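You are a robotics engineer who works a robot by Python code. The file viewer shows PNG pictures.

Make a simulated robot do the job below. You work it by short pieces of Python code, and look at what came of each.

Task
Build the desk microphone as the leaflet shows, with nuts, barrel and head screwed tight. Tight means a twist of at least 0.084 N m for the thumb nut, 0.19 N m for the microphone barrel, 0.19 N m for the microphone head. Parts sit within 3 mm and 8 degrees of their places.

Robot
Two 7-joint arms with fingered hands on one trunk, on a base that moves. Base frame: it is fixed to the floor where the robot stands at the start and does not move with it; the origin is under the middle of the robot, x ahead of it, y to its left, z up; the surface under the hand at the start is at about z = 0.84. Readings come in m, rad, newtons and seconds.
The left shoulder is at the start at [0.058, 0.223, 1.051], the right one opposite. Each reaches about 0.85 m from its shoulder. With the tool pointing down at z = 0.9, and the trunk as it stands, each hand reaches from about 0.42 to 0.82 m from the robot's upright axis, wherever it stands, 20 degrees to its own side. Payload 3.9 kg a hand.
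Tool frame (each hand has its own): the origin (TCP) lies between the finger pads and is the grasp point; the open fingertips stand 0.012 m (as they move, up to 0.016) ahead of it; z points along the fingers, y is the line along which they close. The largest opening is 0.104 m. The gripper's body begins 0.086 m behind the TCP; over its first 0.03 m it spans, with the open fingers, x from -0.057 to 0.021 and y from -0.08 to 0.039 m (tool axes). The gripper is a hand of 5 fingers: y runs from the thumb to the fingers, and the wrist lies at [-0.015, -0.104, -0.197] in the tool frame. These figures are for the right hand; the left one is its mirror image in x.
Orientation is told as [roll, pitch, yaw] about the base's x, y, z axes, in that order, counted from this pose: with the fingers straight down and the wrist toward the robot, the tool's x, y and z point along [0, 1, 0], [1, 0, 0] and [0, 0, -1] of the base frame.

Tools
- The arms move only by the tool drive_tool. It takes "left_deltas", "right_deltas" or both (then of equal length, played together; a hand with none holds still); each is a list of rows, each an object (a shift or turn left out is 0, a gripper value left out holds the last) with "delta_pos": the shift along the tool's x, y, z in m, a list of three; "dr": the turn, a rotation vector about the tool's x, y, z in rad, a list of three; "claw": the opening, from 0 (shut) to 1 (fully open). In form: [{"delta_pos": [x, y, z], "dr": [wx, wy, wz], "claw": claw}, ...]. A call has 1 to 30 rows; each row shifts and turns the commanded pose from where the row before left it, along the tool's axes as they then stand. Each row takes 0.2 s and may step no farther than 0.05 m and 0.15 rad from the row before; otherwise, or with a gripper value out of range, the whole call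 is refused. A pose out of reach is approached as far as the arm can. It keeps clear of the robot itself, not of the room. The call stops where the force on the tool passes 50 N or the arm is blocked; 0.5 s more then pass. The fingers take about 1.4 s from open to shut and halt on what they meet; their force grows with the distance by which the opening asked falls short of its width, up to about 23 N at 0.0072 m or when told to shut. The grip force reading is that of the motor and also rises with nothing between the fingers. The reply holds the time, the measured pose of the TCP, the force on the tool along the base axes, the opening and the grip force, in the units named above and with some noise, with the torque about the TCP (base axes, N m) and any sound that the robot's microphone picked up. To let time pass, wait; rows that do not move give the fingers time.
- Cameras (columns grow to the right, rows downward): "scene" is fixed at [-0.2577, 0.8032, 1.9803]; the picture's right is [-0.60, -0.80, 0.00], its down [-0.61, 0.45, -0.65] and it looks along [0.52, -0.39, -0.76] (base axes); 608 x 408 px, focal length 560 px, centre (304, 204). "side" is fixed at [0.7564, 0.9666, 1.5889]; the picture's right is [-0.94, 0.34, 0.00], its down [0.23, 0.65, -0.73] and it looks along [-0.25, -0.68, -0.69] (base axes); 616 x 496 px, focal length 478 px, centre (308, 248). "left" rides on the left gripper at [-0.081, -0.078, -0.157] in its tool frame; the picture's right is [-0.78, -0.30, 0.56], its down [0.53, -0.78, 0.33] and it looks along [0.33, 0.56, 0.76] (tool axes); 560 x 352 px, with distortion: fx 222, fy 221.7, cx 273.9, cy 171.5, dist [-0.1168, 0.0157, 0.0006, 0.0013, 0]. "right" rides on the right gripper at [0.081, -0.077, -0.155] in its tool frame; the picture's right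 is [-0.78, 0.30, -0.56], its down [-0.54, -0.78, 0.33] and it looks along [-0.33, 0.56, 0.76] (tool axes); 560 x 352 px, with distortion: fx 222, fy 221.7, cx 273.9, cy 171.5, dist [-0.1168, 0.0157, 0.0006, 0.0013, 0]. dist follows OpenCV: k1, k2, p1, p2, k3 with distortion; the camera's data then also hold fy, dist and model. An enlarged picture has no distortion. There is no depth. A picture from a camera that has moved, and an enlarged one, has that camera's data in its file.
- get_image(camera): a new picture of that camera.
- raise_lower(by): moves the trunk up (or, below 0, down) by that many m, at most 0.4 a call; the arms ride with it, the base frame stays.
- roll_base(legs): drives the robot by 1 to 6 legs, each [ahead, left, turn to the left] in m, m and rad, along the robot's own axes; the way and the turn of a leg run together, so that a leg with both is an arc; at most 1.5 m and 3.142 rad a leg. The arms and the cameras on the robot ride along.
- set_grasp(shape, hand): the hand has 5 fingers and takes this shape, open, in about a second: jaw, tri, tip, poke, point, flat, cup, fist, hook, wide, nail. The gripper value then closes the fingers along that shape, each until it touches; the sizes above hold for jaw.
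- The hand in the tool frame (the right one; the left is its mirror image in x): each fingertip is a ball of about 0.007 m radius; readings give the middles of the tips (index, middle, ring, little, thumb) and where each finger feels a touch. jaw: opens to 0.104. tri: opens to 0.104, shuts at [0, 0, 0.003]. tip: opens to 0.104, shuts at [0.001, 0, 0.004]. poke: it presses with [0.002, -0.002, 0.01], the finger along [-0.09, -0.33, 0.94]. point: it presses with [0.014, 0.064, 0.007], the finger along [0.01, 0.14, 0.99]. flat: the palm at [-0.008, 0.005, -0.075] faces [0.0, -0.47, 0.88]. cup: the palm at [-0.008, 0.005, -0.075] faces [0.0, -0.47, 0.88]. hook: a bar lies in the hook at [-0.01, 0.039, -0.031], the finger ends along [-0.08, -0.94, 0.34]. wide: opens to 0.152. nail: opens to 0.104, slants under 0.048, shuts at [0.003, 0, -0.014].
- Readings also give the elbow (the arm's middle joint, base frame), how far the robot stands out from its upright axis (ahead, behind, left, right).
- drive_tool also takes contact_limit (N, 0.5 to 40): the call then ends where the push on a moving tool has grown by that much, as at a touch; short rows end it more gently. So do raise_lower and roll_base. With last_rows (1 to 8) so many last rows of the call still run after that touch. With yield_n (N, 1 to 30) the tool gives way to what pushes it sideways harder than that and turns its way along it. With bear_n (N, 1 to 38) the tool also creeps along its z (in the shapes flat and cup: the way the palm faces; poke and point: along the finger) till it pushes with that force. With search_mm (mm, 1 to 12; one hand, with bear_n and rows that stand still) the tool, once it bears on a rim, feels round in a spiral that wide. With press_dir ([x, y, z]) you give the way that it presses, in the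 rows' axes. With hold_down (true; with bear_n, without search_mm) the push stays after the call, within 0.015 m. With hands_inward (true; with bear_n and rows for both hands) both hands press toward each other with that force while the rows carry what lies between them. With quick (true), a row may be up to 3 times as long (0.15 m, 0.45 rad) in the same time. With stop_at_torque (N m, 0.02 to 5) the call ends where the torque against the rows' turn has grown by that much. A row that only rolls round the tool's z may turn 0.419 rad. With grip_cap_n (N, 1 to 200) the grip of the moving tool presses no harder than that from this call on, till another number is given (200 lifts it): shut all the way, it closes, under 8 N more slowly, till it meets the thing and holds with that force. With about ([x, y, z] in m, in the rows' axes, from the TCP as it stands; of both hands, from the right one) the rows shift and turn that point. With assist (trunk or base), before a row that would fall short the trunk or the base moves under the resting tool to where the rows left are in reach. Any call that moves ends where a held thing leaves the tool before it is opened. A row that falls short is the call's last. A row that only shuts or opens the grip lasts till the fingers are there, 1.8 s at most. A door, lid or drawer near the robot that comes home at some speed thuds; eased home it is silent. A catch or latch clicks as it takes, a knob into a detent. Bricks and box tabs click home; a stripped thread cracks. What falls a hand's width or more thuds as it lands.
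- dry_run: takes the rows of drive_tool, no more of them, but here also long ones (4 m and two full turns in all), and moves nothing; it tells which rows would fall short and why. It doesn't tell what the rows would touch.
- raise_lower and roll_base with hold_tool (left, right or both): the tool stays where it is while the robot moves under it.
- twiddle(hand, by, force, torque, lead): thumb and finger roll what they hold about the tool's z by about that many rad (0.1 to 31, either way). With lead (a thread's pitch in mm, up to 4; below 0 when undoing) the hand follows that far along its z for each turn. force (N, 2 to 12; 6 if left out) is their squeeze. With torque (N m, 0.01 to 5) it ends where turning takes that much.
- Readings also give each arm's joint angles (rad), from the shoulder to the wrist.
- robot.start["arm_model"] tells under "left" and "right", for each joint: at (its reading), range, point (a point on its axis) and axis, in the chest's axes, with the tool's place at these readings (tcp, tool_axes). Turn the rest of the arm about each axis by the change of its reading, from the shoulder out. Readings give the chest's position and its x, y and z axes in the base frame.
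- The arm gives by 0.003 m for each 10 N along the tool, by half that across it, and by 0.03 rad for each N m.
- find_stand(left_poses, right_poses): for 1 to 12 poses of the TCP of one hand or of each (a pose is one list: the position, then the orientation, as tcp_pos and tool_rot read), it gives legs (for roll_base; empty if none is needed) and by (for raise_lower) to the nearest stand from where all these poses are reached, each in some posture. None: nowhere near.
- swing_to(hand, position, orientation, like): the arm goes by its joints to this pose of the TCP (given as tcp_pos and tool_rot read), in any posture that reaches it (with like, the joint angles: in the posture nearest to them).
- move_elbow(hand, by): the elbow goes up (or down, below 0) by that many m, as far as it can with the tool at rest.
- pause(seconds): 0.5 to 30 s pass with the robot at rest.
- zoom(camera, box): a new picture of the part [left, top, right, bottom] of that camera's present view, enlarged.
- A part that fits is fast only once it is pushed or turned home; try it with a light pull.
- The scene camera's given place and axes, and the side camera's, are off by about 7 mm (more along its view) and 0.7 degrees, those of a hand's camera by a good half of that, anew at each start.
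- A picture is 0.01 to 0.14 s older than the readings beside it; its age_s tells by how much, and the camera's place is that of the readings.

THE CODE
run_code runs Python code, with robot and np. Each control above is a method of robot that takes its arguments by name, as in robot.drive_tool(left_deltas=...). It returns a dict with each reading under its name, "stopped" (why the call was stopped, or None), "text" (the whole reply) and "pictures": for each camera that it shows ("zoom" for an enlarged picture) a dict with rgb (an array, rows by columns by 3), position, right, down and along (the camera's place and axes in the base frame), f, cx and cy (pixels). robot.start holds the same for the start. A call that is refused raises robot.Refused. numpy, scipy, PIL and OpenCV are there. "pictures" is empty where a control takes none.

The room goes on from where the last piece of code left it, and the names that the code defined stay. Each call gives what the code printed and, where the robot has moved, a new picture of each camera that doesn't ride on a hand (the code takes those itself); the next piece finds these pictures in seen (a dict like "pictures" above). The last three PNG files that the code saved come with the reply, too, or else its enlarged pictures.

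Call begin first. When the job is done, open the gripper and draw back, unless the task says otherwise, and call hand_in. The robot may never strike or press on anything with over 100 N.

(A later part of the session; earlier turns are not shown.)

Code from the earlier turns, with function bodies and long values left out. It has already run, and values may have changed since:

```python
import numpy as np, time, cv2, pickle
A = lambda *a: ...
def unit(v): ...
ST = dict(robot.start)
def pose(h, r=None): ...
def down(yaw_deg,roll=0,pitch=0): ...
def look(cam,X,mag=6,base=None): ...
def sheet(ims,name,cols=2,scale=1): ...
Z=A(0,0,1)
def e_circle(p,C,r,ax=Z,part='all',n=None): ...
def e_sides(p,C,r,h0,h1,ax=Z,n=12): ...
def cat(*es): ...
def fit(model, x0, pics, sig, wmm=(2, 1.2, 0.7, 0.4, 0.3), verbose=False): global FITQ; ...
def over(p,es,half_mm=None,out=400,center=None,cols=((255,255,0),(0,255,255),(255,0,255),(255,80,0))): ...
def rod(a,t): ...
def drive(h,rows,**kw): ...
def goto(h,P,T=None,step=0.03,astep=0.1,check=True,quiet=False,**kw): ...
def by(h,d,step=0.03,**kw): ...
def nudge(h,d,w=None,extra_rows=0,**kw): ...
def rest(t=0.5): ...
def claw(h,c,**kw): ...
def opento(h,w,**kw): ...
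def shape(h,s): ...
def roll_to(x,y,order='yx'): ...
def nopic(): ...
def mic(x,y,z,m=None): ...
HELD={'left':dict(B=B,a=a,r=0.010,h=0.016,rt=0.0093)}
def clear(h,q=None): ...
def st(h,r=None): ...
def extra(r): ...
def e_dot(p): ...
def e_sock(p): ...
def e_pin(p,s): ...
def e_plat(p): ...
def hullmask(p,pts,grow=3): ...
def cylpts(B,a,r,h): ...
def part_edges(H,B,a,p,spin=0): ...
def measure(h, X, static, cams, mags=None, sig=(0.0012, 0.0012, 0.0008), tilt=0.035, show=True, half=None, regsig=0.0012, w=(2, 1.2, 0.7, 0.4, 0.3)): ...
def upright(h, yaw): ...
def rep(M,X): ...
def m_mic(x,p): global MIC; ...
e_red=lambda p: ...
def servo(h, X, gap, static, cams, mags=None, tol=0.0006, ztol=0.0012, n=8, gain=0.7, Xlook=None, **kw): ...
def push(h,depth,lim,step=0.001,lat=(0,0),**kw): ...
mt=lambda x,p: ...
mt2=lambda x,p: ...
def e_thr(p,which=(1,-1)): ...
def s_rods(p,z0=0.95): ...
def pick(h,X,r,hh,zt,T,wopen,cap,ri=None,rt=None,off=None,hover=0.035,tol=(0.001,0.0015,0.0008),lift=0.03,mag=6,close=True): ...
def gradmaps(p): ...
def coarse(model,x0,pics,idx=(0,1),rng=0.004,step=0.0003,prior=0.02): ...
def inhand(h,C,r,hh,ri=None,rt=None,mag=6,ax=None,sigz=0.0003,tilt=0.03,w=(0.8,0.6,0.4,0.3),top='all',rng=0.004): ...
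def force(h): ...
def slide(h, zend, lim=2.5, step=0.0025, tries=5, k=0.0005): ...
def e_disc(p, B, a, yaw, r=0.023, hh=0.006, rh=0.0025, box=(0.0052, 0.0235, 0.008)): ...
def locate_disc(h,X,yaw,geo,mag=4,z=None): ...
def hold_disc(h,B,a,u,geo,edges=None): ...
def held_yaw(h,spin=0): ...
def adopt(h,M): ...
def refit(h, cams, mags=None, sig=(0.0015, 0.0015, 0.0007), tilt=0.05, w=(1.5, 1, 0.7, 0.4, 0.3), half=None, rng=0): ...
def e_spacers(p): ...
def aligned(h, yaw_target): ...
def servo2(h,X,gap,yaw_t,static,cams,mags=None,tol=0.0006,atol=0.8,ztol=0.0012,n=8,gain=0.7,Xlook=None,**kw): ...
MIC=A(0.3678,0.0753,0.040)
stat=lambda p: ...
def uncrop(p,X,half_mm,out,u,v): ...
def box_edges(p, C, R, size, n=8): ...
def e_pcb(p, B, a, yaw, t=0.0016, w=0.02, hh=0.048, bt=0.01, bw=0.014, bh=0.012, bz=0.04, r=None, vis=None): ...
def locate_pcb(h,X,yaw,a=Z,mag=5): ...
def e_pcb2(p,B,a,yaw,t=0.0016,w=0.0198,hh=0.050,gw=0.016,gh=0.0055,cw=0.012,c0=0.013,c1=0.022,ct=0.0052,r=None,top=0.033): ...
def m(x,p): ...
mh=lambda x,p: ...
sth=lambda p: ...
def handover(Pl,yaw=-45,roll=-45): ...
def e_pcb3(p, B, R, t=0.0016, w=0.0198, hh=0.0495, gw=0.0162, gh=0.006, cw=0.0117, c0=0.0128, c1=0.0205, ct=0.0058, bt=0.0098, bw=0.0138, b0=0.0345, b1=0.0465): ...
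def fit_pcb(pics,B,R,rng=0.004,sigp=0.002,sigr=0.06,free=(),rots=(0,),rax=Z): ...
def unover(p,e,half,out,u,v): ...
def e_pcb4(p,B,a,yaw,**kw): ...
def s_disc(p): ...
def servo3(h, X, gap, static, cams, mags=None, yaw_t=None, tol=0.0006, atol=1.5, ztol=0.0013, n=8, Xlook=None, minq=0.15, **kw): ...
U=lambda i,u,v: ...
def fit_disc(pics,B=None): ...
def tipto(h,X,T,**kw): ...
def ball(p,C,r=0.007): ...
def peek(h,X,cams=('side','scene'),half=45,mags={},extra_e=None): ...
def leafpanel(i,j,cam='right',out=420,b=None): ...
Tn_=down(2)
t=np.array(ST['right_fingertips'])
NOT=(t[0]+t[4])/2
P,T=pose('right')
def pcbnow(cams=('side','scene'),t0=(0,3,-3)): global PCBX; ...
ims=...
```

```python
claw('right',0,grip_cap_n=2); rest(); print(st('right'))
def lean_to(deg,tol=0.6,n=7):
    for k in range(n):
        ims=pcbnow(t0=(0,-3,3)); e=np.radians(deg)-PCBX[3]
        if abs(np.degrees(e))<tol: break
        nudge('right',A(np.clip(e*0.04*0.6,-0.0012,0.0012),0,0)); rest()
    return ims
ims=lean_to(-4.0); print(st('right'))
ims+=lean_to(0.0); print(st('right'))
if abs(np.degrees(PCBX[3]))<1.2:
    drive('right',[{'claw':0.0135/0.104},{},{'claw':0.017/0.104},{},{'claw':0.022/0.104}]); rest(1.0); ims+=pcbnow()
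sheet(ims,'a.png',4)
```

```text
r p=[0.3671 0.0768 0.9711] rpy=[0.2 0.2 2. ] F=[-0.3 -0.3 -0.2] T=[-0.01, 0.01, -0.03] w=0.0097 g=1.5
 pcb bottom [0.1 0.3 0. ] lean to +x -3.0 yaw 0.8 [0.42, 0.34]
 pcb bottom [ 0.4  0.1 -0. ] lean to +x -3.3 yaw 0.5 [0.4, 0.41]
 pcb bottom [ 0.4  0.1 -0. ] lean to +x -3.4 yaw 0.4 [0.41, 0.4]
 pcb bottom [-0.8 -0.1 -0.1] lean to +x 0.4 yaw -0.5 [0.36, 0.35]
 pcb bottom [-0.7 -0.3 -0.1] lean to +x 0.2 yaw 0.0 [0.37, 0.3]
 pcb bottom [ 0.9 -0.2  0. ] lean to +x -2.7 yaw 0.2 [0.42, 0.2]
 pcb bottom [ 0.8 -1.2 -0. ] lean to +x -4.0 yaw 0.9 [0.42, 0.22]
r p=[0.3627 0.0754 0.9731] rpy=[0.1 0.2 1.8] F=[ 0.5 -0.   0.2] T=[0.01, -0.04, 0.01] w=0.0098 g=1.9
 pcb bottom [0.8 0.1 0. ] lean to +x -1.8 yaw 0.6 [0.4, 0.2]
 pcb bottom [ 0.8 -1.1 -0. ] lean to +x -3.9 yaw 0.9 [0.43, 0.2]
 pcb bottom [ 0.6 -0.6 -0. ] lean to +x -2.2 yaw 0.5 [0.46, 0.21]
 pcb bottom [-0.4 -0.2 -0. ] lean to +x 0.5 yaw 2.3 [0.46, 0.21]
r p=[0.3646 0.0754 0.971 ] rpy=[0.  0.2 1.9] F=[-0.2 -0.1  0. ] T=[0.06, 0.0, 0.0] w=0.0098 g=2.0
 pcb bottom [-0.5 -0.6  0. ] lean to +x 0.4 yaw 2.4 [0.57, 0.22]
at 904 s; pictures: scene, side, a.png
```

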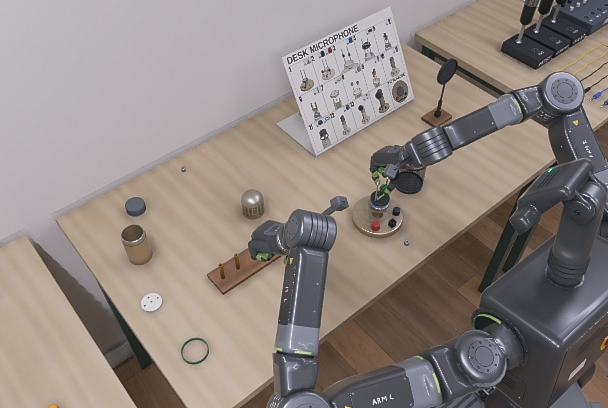

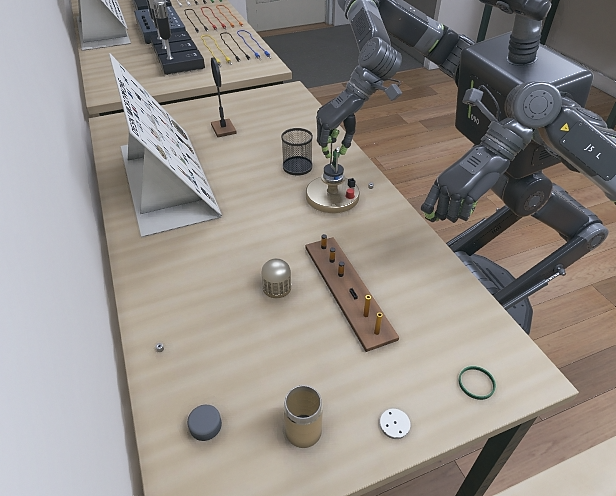

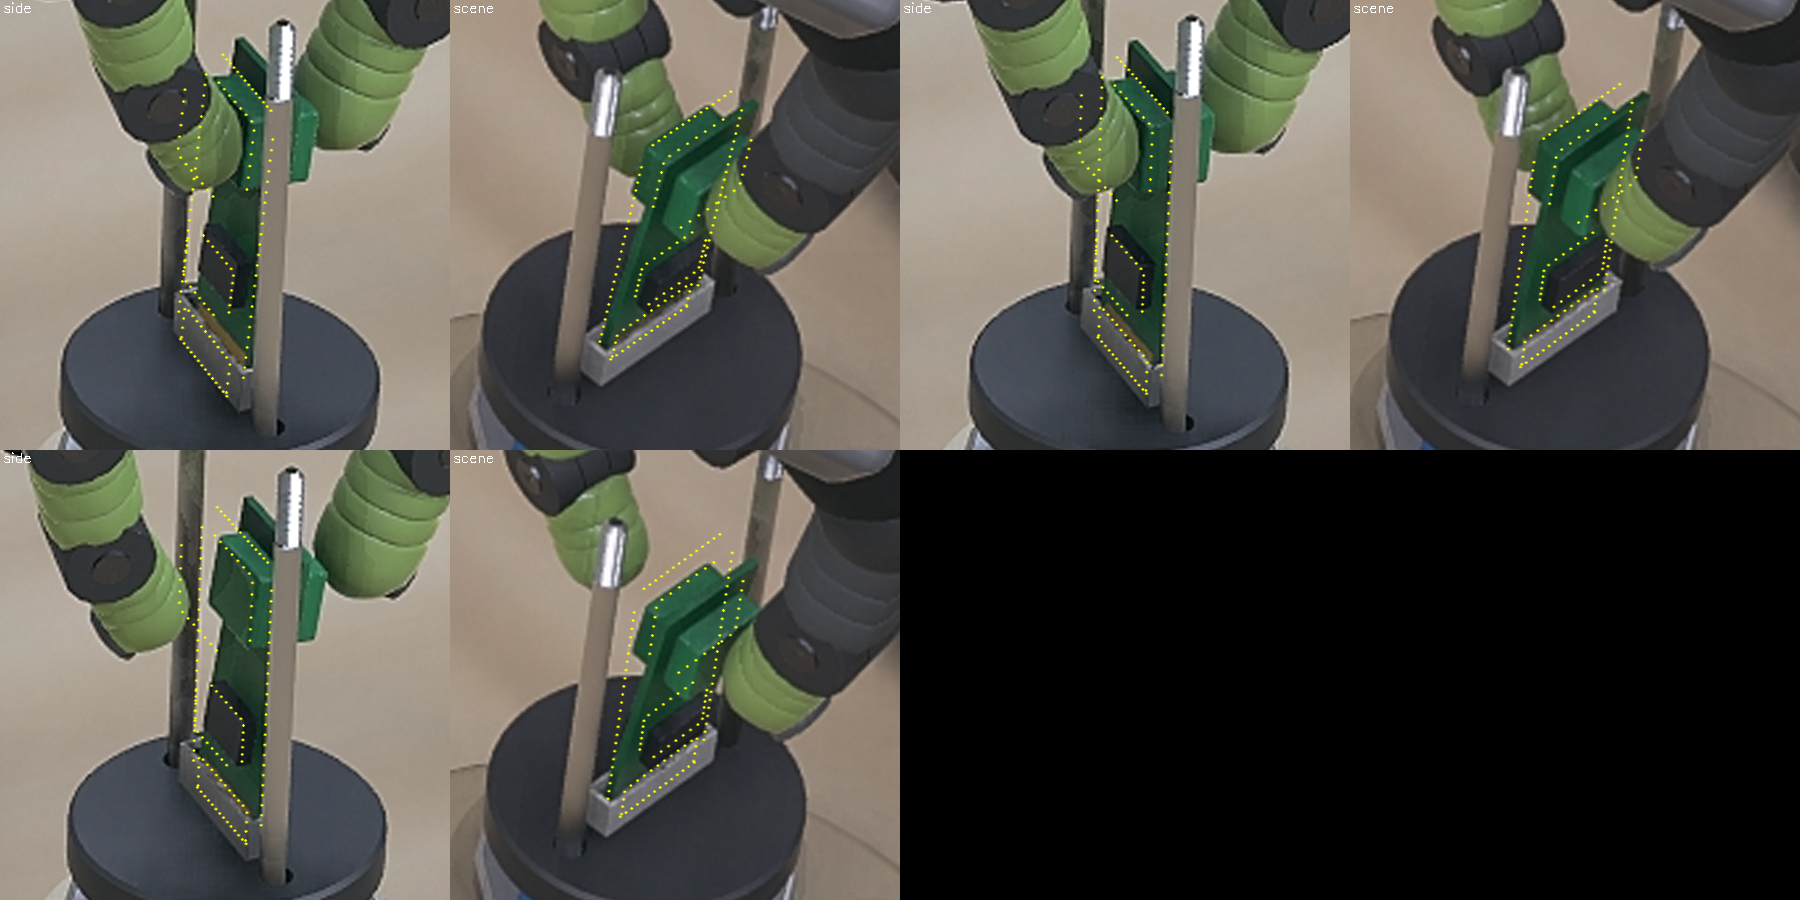

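```python
def pcbnow(cams=('side','scene'),t0=None,quiet=False):
    X=mic(0,0,0.952); PS=[look(c,X,6 if c in('side','scene') else 4) for c in cams]; PS=[p for p in PS if p]
    free=[c for c in cams if c in('left','right')]
    def m(x,p):
        R=rod(Z,MIC[2]+x[4])@rod(A(0,1,0),x[3]); e=e_pcb3(p,mic(x[0],x[1],0.9269+x[2])+(x[5:8] if p['cam'] in free else 0),R,bt=0.0116,bw=0.0136)
        k=(e[0]-mic(x[0],x[1],0.9269+x[2]))@R[:,2]>0.0085
        if 'k' not in p: p['k']=k
        if len(p['k'])!=len(k): return e[0][k],e[1][k]
        return e[0][p['k']],e[1][p['k']]
    res=[]
    for t in (t0 or (-8,-6,-4,-2,0,2,4,6,8)):
        for dz in(0,0.0012):
            x=np.zeros(8); x[3]=np.radians(t); x[0]=-0.0003-np.clip(t,-8,8)*0.00006; x[2]=dz
            x=fit(m,x,PS,[0.0005,0.0004,0.0004,0.02,0.015,0.001,0.001,0.001],(1,0.7,0.4,0.3)); res.append((sum(FITQ),list(FITQ),x))
    res.sort(key=lambda r:-r[0]); _,q,x=res[0]
    if not quiet: print(' pcb bottom',(x[:3]*1000).round(1),'lean to +x',np.degrees(x[3]).round(1),'yaw',np.degrees(x[4]).round(1),q)
    global PCBX; PCBX=x
    return [over(p,m(x,p),34,450) for p in PS]
t=time.time(); ims=pcbnow(); print(time.time()-t)
P,T=pose('right'); print(P)
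nudge('right',A(0.0015,0.0005,0)); claw('right',0,grip_cap_n=2); rest(); print(st('right'))
ims+=pcbnow()
sheet(ims,'a.png',4)
```

```text
pcb bottom [0.1 0.3 0.1] lean to +x -7.3 yaw 0.6 [0.57, 0.46]
19.02864384651184
[0.3646 0.0754 0.971 ]
r p=[0.3659 0.0773 0.971 ] rpy=[0.  0.2 1.9] F=[ 0.2 -0.1  0.4] T=[-0.01, -0.01, -0.02] w=0.0088 g=2.3
 pcb bottom [0.4 0.3 1. ] lean to +x -2.7 yaw 0.9 [0.57, 0.42]
at 907 s; pictures: scene, side, a.png
```

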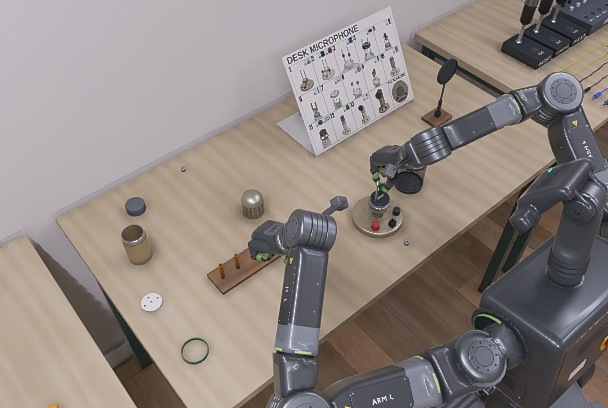

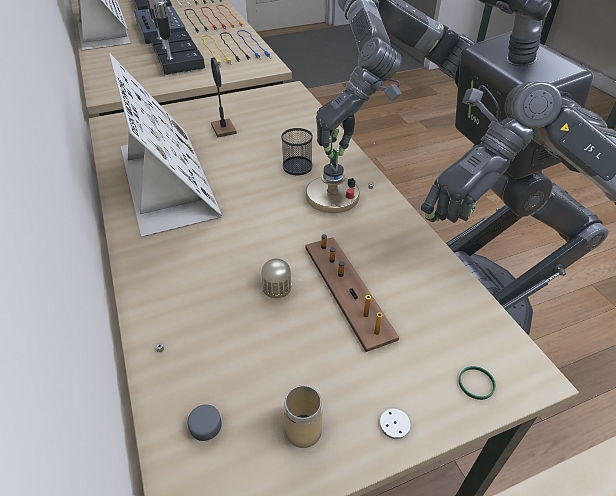

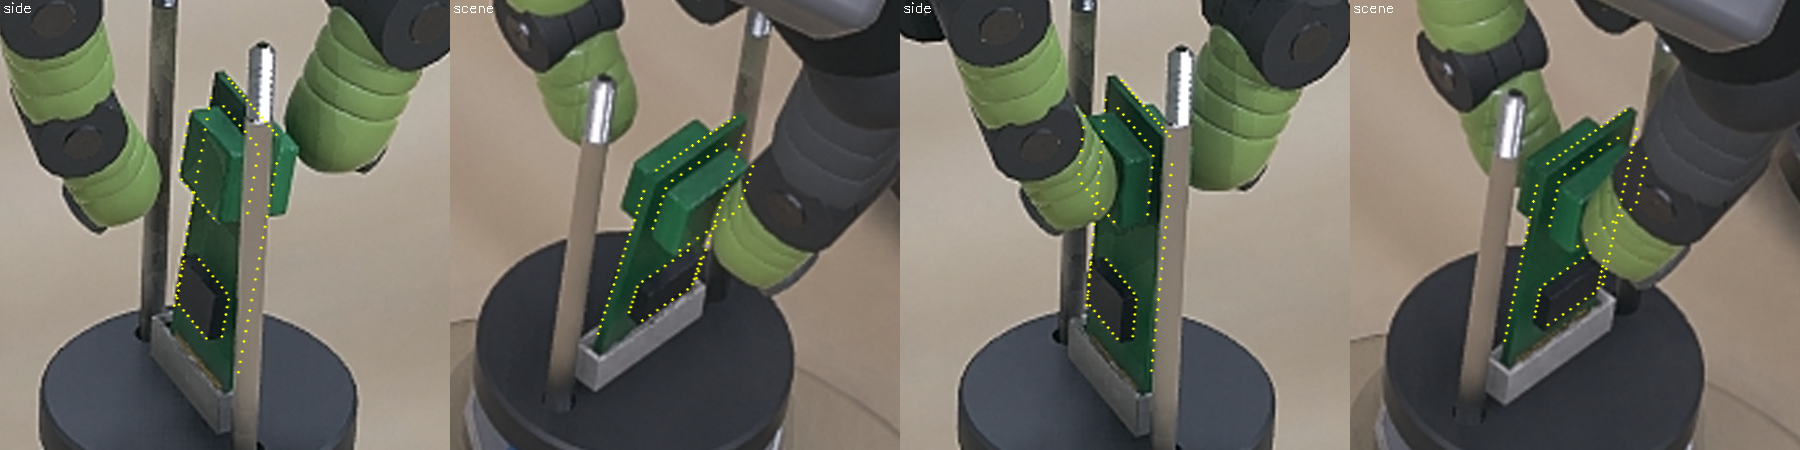

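```python
nudge('right',A(0.001,-0.0005,-0.0012)); rest(); print(st('right'))
def lean_to(deg,tol=0.7,n=6):
    for k in range(n):
        c=np.degrees(PCBX[3]); ims=pcbnow(t0=(c-2,c,c+2,c+4) if deg>c else (c-4,c-2,c,c+2)); e=np.radians(deg)-PCBX[3]
        if abs(np.degrees(e))<tol: break
        nudge('right',A(np.clip(e*0.04*0.6,-0.0012,0.0012),0,0)); rest()
    print(st('right')); return ims
ims=lean_to(3.6)
ims+=lean_to(0.0)
sheet(ims,'a.png',4)
```

```text
r p=[0.3671 0.0787 0.9703] rpy=[0.  0.2 1.9] F=[-0.4  0.   0.8] T=[-0.04, 0.03, 0.02] w=0.0089 g=1.6
 pcb bottom [0.3 0.1 0.5] lean to +x -0.9 yaw 1.0 [0.63, 0.46]
 pcb bottom [ 0.2 -0.2  0.5] lean to +x 0.7 yaw 1.0 [0.52, 0.52]
 pcb bottom [0.1 0.  0.5] lean to +x 1.4 yaw 0.7 [0.51, 0.48]
 pcb bottom [ 0.1 -0.2  0.6] lean to +x 3.1 yaw 0.4 [0.47, 0.47]
r p=[0.3706 0.0783 0.971 ] rpy=[0.1 0.3 2.1] F=[-0.4  0.1  0.9] T=[0.01, 0.01, -0.02] w=0.0089 g=2.2
 pcb bottom [ 0.1 -0.2  0.6] lean to +x 3.1 yaw 0.4 [0.48, 0.46]
 pcb bottom [ 0.  -0.6  0.4] lean to +x 1.1 yaw 0.5 [0.45, 0.46]
 pcb bottom [ 0.3 -0.6  0.4] lean to +x 1.1 yaw 0.8 [0.56, 0.49]
 pcb bottom [ 0.2 -0.8  0.7] lean to +x 1.0 yaw 0.8 [0.49, 0.46]
 pcb bottom [ 0.4 -0.3  0.7] lean to +x -2.2 yaw 0.4 [0.33, 0.51]
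 pcb bottom [ 0.2 -0.7  0.5] lean to +x 1.9 yaw 0.6 [0.52, 0.46]
r p=[0.3691 0.0765 0.9694] rpy=[0.1 0.2 2. ] F=[0.1 0.5 1.3] T=[0.0, -0.01, 0.01] w=0.0092 g=2.7
at 918 s; pictures: scene, side, a.png
```

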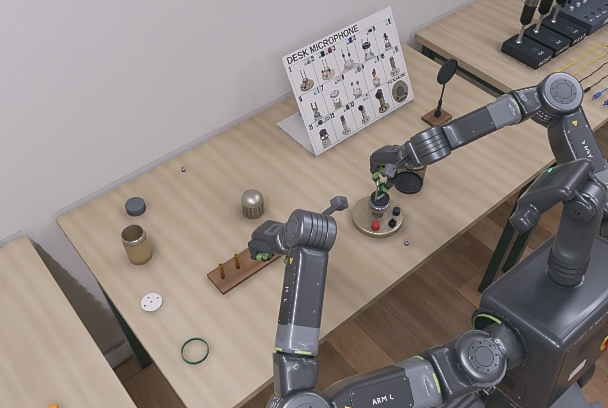

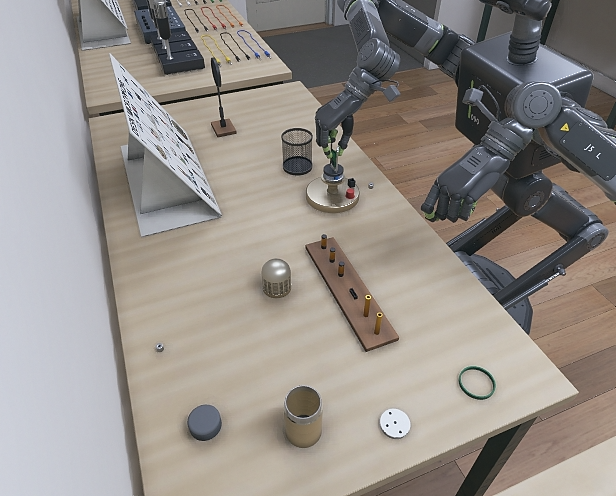

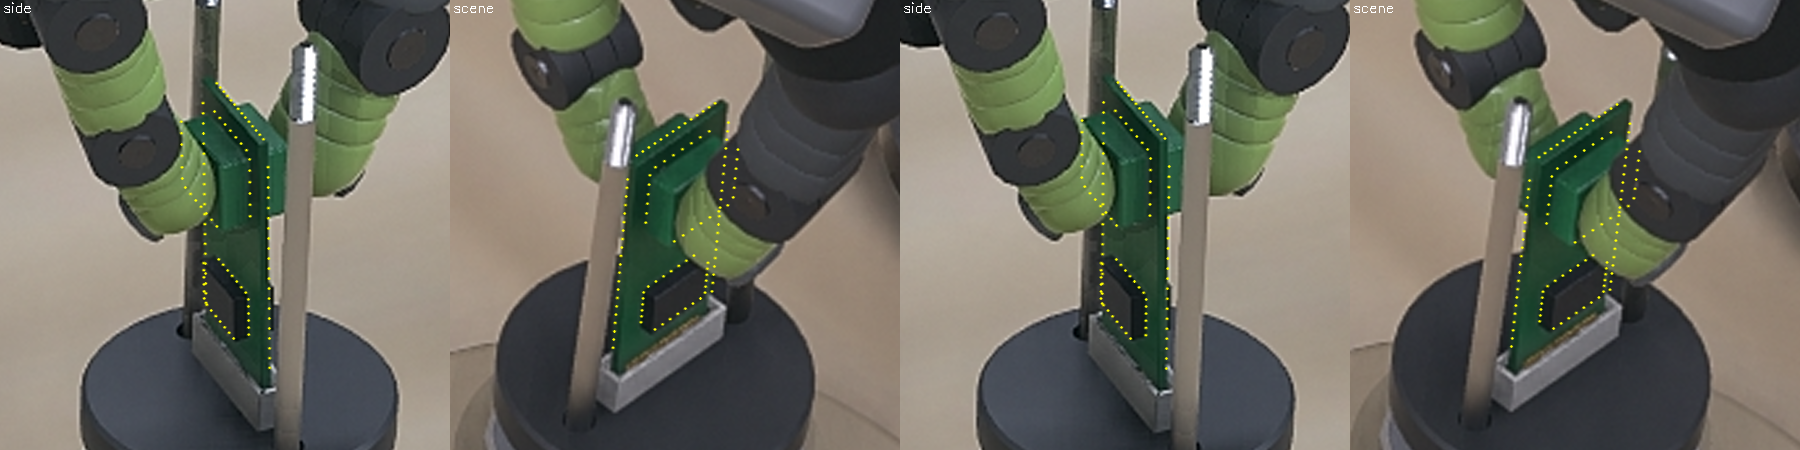

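```python
ims=lean_to(0.0,tol=1.1,n=4)
drive('right',[{'claw':0.0135/0.104},{},{'claw':0.017/0.104},{},{'claw':0.024/0.104}]); rest(1.0)
by('right',A(0,0,0.05),0.006,quiet=True,contact_limit=3); rest()
ims+=pcbnow(); ims+=fit_disc([look('side',mic(0,0,0.94),6),look('scene',mic(0,0,0.94),6)])
sheet(ims,'a.png',4)
```

```text
pcb bottom [ 0.  -0.  -0.2] lean to +x -0.6 yaw 1.0 [0.42, 0.5]
r p=[0.3691 0.0765 0.9694] rpy=[0.1 0.2 2. ] F=[0.1 0.5 1.3] T=[0.0, -0.01, 0.01] w=0.0092 g=2.7
 pcb bottom [ 0.2 -0.2  0.3] lean to +x -0.2 yaw 1.4 [0.61, 0.6]
disc off [-0.1  0.5 -0.1] tilt/yaw [-0.3  0.8  1. ] [0.49, 0.68]
at 925 s; pictures: scene, side, a.png
```

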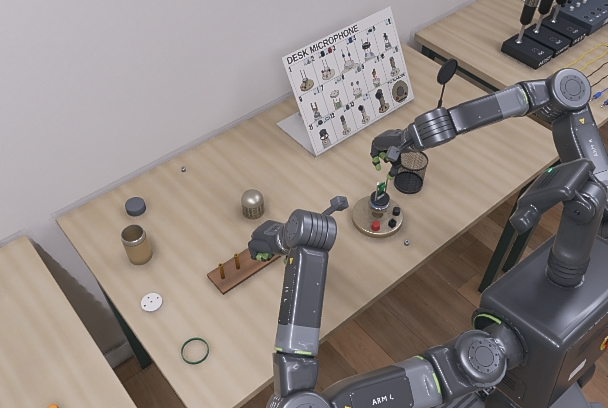

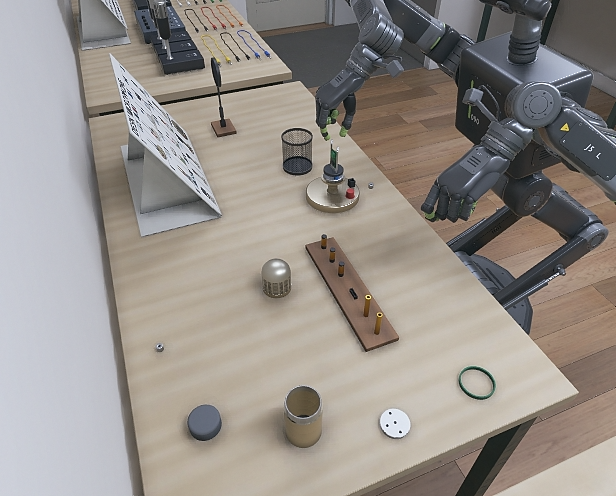

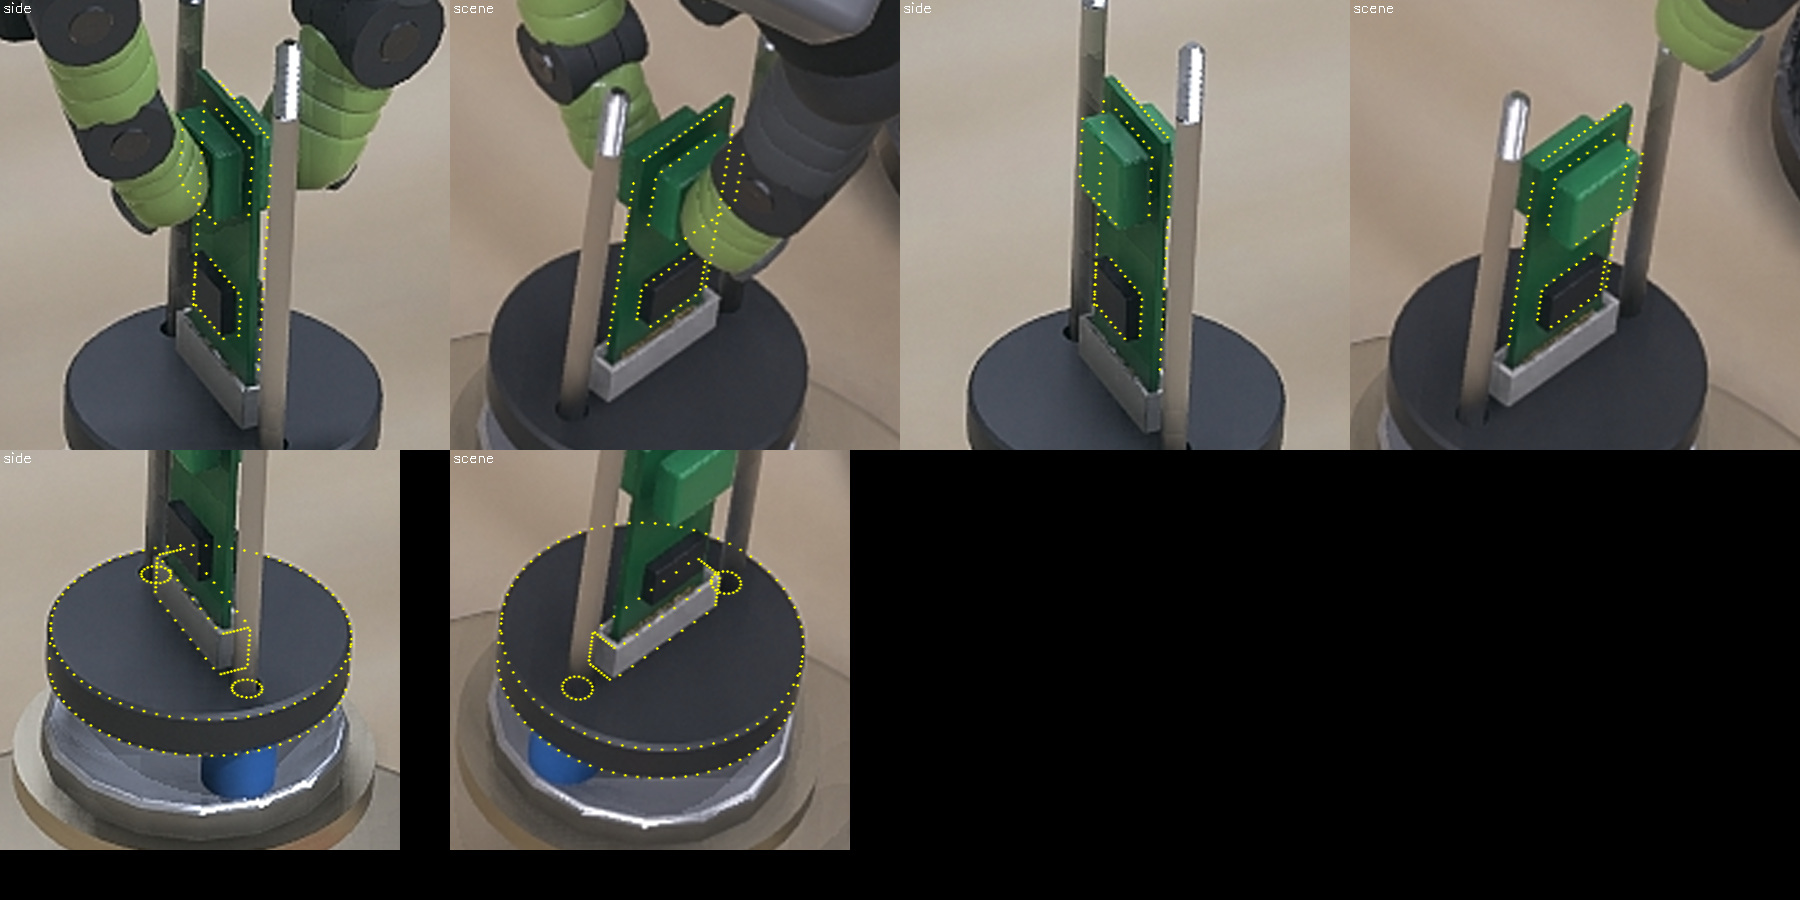

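```python
goto('right',A(0.35,0.0,1.10),down(10),quiet=True); shape('right','tri')
goto('left',A(0.28,0.44,1.10),down(10),quiet=True)
print(ST['robot x, y, heading'],ST['right_elbow'],ST['left_elbow'],ST['right_joint angles'])
roll_to(-0.10,0.50,'yx')
print(st('right'),clear('right'),clear('left'))
```

```text
[-0.1547, 0.0765, 0.016] [0.1267, -0.3045, 1.237] [0.0099, 0.6046, 1.1111] [2.454, 0.567, -1.684, 1.735, -1.485, 1.398, -2.119]
base [-0.0993, 0.5029, 0.014] None 
r p=[0.4066 0.4256 1.0997] rpy=[-0.1 -0.1 10. ] F=[ 0.2 -0.1  0.2] T=[0.03, 0.0, -0.01] w=0.0973 g=0.1 mic 231mm table 274mm
at 934 s; pictures: scene, side
```

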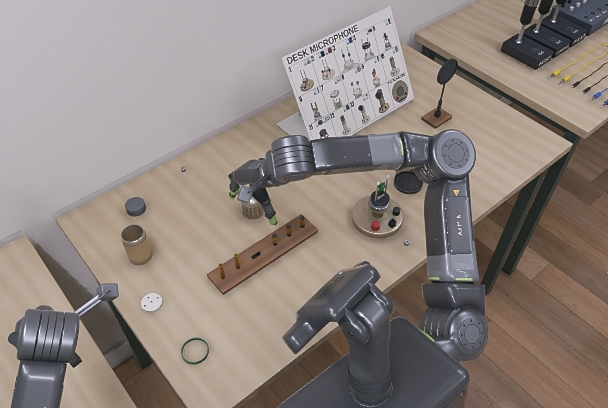

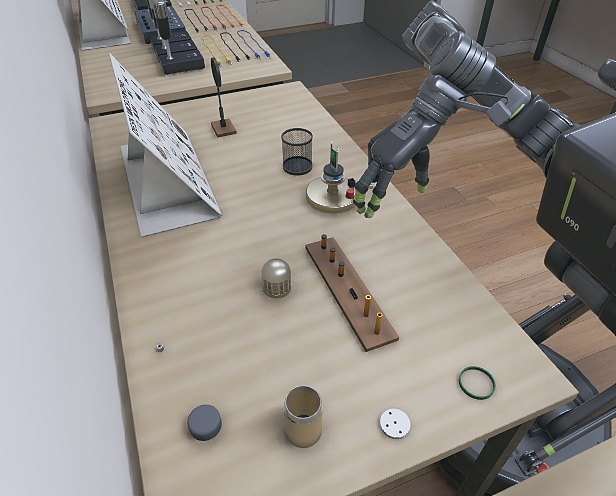

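```python
ZK=0.853
Xr,im=pick('right',A(0.4526,0.459,ZK),0.005,0.054,0.900,down(10),0.024,5,ri=0.0025,close=False)
print(Xr,np.array(ST['right_fingertips']))
sheet([im]+peek('right',A(0.4526,0.459,0.89),('side','scene','right'),half=45,mags={'right':4}),'a.png',4)
```

```text
seen [0.4527 0.4602 0.853 ] 0.65 mic 154mm
 tool err mm [[-0.7, 1.8, 4.9], [0.3, -1.7, 1.1], [0.7, 0.3, 0.4]] q 0.55
[0.4521 0.4601 0.853 ] [[ 0.0076  0.0183  0.0039]
 [-0.009   0.0194  0.0041]
 [-0.0251 -0.007  -0.0553]
 [-0.0354 -0.009  -0.0616]
 [-0.0001 -0.0192  0.0026]]
at 945 s; pictures: scene, side
```

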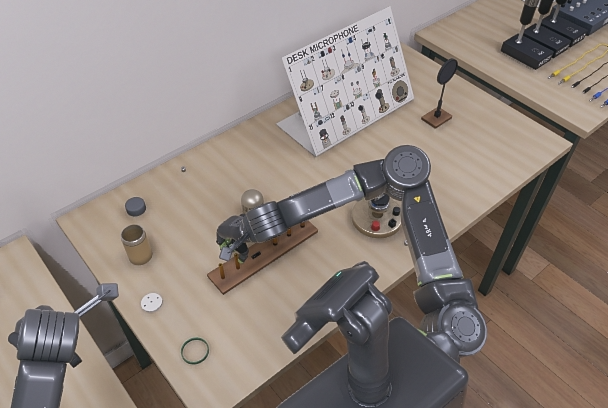

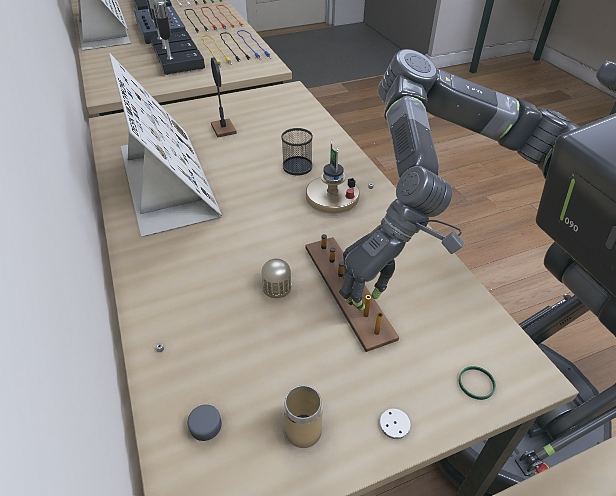

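```python
sheet([im]+peek('right',A(0.4526,0.459,0.89),('side','right'),half=45,mags={'right':4}),'a.png',3)
```

```text
at 945 s; pictures: a.png
```

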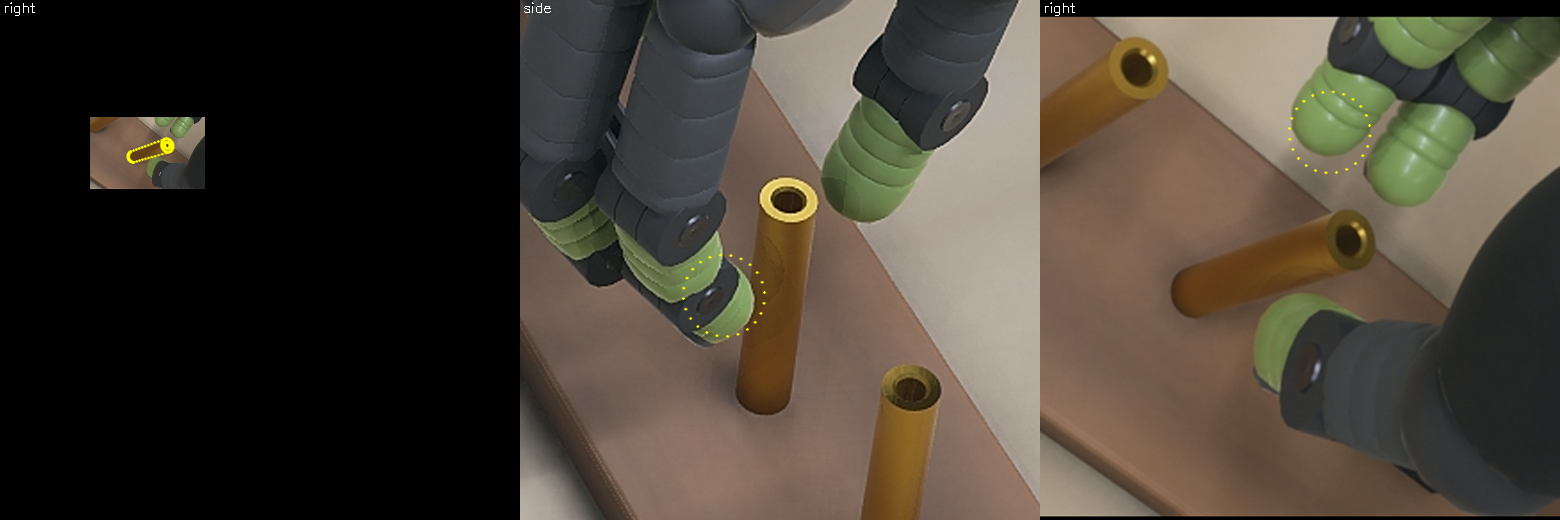

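```python
def take(h,Xr,r,hh,cap,ri=None,rt=None,lift=0.045,mag=5,lim=4):
    P,Tm=pose(h); C0=Tm.T@(Xr-P); a0=Tm.T@Z
    claw(h,0,grip_cap_n=cap); rest(); print(st(h),ST.get(h+'_touch')); print(np.array(ST[h+'_fingertips'])[[0,1,4]])
    r_=by(h,A(0,0,0.012),0.002,quiet=True,contact_limit=lim)
    if r_['stopped']: raise RuntimeError('held back')
    by(h,A(0,0,lift-0.012),0.005,quiet=True); rest()
    B,a,im2=inhand(h,C0,r,hh,ri,rt,mag,ax=a0,tilt=0.04,w=(3,2,1.2,0.7,0.4,0.3)); print(st(h))
    HELD[h]=dict(B=B,a=a,r=r,h=hh,ri=ri,rt=rt); return im2
im2=take('right',Xr,0.005,0.054,5,ri=0.0025)
sheet([im2]+peek('right',A(0.4526,0.459,0.905),('side','right'),half=60,mags={'right':3}),'a.png',3)
```

```text
r p=[0.4534 0.4594 0.903 ] rpy=[-0.1 -0.1 10. ] F=[-1.6 -0.4 -0. ] T=[-0.02, -0.01, 0.03] w=0.003 g=5.1 [[0.0036, 0.0028, 0.0029], [-0.0046, 0.0042, 0.0029], None, None, [0.0012, -0.0044, 0.0033]]
[[ 0.0078  0.0073  0.0036]
 [-0.0086  0.006   0.0026]
 [ 0.0008 -0.0087  0.0032]]
 in hand: bottom [-0.1  -1.14 51.1 ] tilt deg [ 0.4 -0.1] q [0.26]
r p=[0.4539 0.4599 0.9498] rpy=[-0.1 -0.1 10. ] F=[-0.1 -0.  -0.5] T=[0.02, 0.01, 0.01] w=0.0024 g=5.4
at 952 s; pictures: scene, side, a.png
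```

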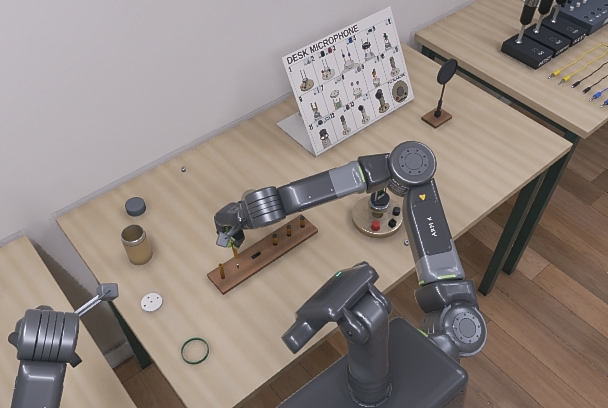

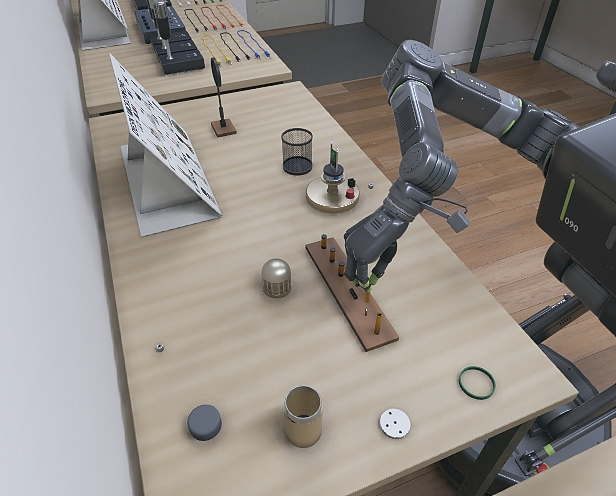

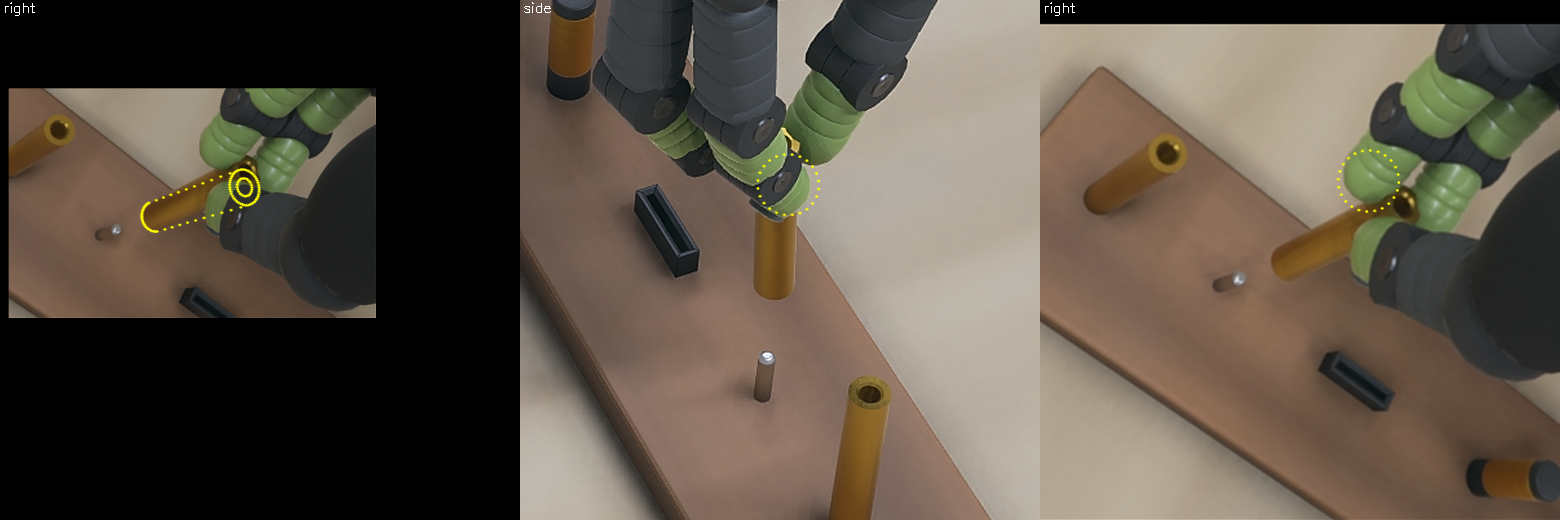

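```python
def refit_cyl(h,cams=('side',),mags=None,tilts=(0,),rng=0.004,half=42):
    H=HELD[h]; P,T=pose(h); B0=P+T@H['B']; a0=T@H['a']; mags=mags or {h:4.5}
    pics=[look(c,B0+a0*H['h']/2,mags.get(c,6)) for c in (h,)+tuple(cams)]; pics=[p for p in pics if p]
    def m(x,p):
        B=B0+A(x[0],x[1],x[4]); Tp=B0+a0*H['h']+A(x[2],x[3],x[4]); a=unit(Tp-B)
        return part_edges(H,B+(0 if p['cam']==h else x[5:8]),a,p)
    best=None; rs=np.random.default_rng(0)
    for k in range(8):
        x=np.zeros(8)
        if k: x[:4]=rs.uniform(-rng,rng,4)*A(1,1,0.4,0.4)
        x=fit(m,x,pics,[0.003,0.003,0.002,0.002,0.0007,0.0007,0.0007,0.0007],(3,2,1.2,0.7,0.4,0.3))
        if best is None or sum(FITQ)>sum(best[0]): best=(list(FITQ),x)
    q,x=best; B=B0+A(x[0],x[1],x[4]); a=unit(B0+a0*H['h']+A(x[2],x[3],x[4])-B)
    H['B']=T.T@(B-P); H['a']=T.T@a
    print(' refit: B',(H['B']*1000).round(2),'top',((H['B']+H['a']*H['h'])*1000).round(2),'tilt in tool',np.degrees(H['a'][:2]).round(1),'shift',(x[5:]*1000).round(1),'q',q)
    return [over(p,m(x,p),half,450) for p in pics]
HELD['right']['a']=unit(A(0,0.07,-1)); HELD['right']['B']=A(0,-0.001,0.0505)
sheet(refit_cyl('right',('side','scene')),'a.png',3)
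```

```text
refit: B [-0.58 -0.97 52.27] top [ 0.69  3.68 -1.52] tilt in tool [1.3 4.9] shift [ 0.2 -0.5 -1.2] q [0.47, 0.3, 0.44]
at 952 s; pictures: a.png
```

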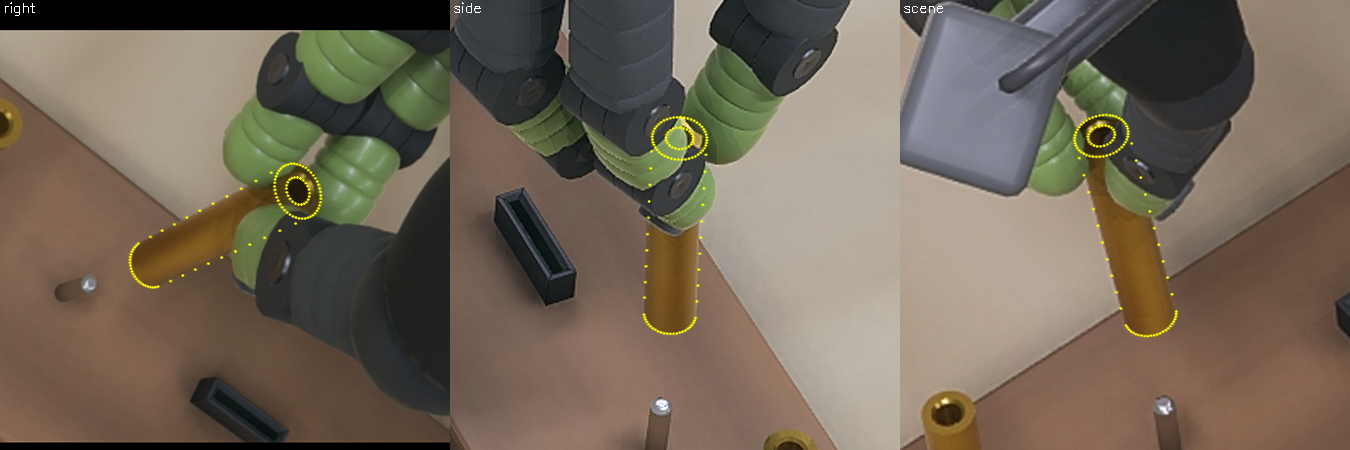

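```python
rest(6); print(st('right'),ST.get('right_touch')); print(np.array(ST['right_fingertips'])[[0,1,4]])
sheet(refit_cyl('right',('side','scene'),rng=0.002),'a.png',3)
```

```text
r p=[0.4539 0.4599 0.9497] rpy=[-0.1 -0.1 10. ] F=[-0.1  0.  -0.2] T=[-0.04, -0.02, -0.01] w=0.0024 g=5.4 [[0.0042, 0.0045, 0.0033], [-0.0039, 0.0042, 0.0033], None, None, [0.0003, -0.0029, 0.0037]]
[[ 0.0085  0.0073  0.0035]
 [-0.0086  0.006   0.0026]
 [-0.0013 -0.0095  0.0043]]
 refit: B [-0.81 -0.72 52.94] top [ 0.31  4.01 -0.85] tilt in tool [1.2 5. ] shift [-0.2 -0.3 -0.6] q [0.48, 0.28, 0.46]
at 958 s; pictures: scene, side, a.png
```

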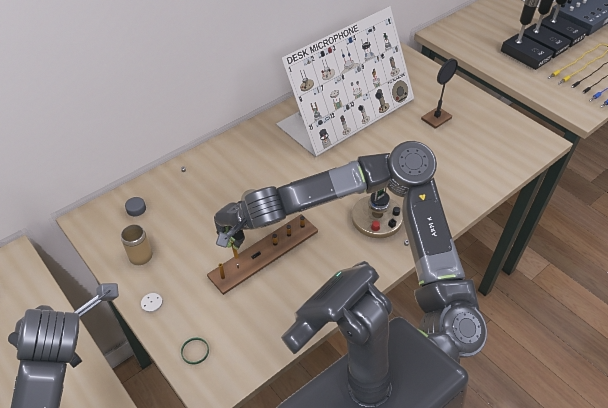

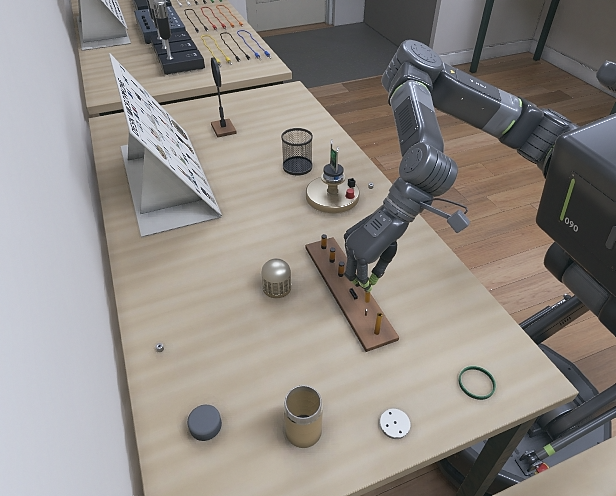

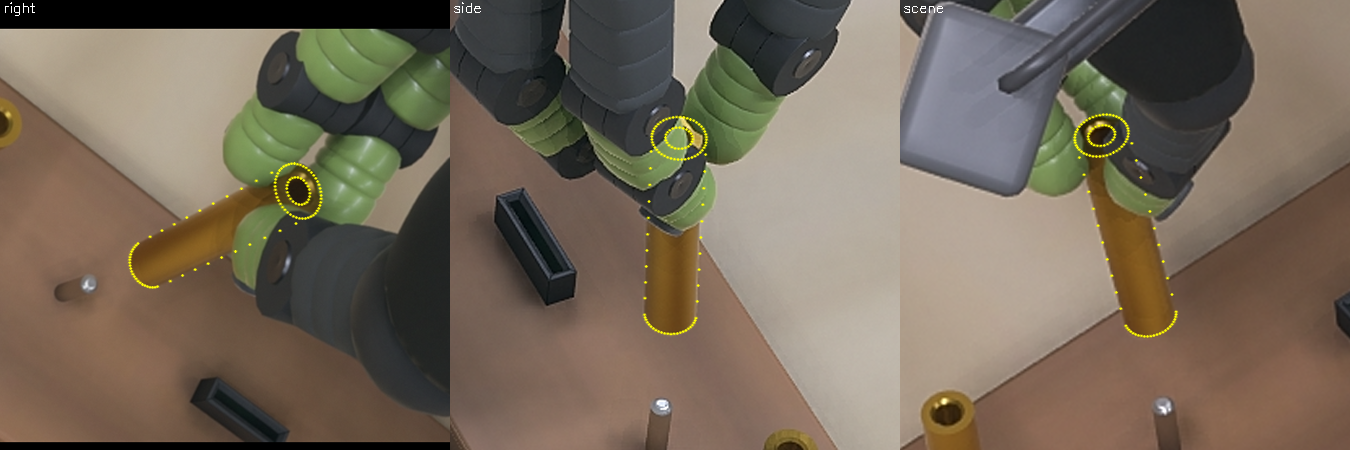

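```python
def bottomz(h,cam='side',x0=None):
    H=HELD[h]; P,T=pose(h); B0=P+T@H['B']; a0=T@H['a']; p=look(cam,B0+a0*0.015,6)
    m=lambda x,p: cat(e_circle(p,B0+A(x[0],0,x[1]),H['r'],a0,'near',48),e_sides(p,B0+A(x[0],0,x[1]),H['r'],0.002,0.015,a0,8))
    x=fit(m,np.zeros(2),[p],0.002,(2,1,0.6,0.4)); return (B0+A(x[0],0,x[1]))*1000
for k in range(3):
    print(bottomz('right'),st('right')); 
    if k<2: rest(7)
nopic()
```

```text
[453.4586 458.8788 896.6988] r p=[0.4539 0.4599 0.9497] rpy=[-0.1 -0.1 10. ] F=[-0.1  0.  -0.2] T=[-0.04, -0.02, -0.01] w=0.0024 g=5.4
[454.5592 458.8788 894.6482] r p=[0.4539 0.4599 0.9497] rpy=[-0.1 -0.1 10. ] F=[-0.1 -0.1 -0.2] T=[0.04, 0.03, 0.03] w=0.0 g=3.4
[454.4297 458.8788 894.9021] r p=[0.4539 0.4599 0.9497] rpy=[-0.1 -0.1 10. ] F=[-0.1  0.1 -0.2] T=[-0.01, 0.01, 0.0] w=0.0 g=3.6
at 972 s; pictures: scene, side, a.png
```

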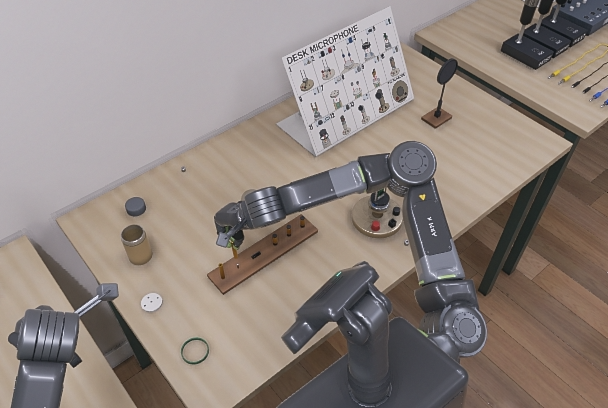

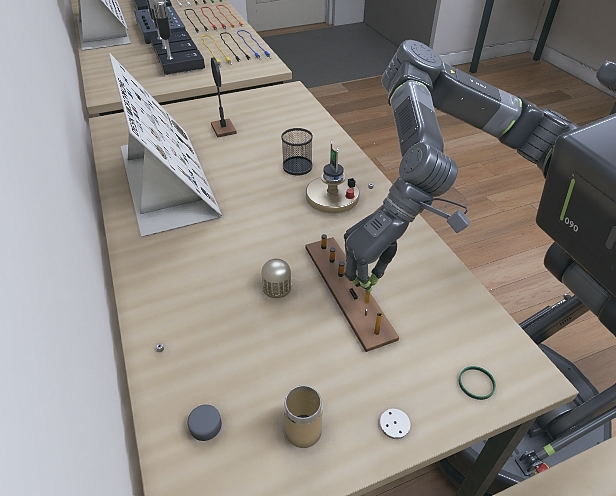

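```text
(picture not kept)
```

```python
print(st('right'),ST.get('right_touch')); print(np.array(ST['right_fingertips'])[[0,1,4]])
sheet(refit_cyl('right',('side','scene'),rng=0.004),'a.png',3)
```

```text
r p=[0.4539 0.4599 0.9497] rpy=[-0.1 -0.1 10. ] F=[-0.1  0.1 -0.2] T=[-0.01, 0.01, 0.0] w=0.0 g=3.6 [[0.0049, 0.003, 0.0033], [-0.004, 0.0055, 0.004], None, None, [0.0014, -0.0027, 0.0044]]
[[ 0.0094  0.0048  0.004 ]
 [-0.0086  0.0074  0.0037]
 [ 0.0005 -0.0085  0.003 ]]
 refit: B [-0.29  1.02 53.78] top [ 0.46  3.87 -0.14] tilt in tool [0.8 3. ] shift [-0.2 -0.4 -0.5] q [0.46, 0.26, 0.45]
at 972 s; pictures: a.png
```

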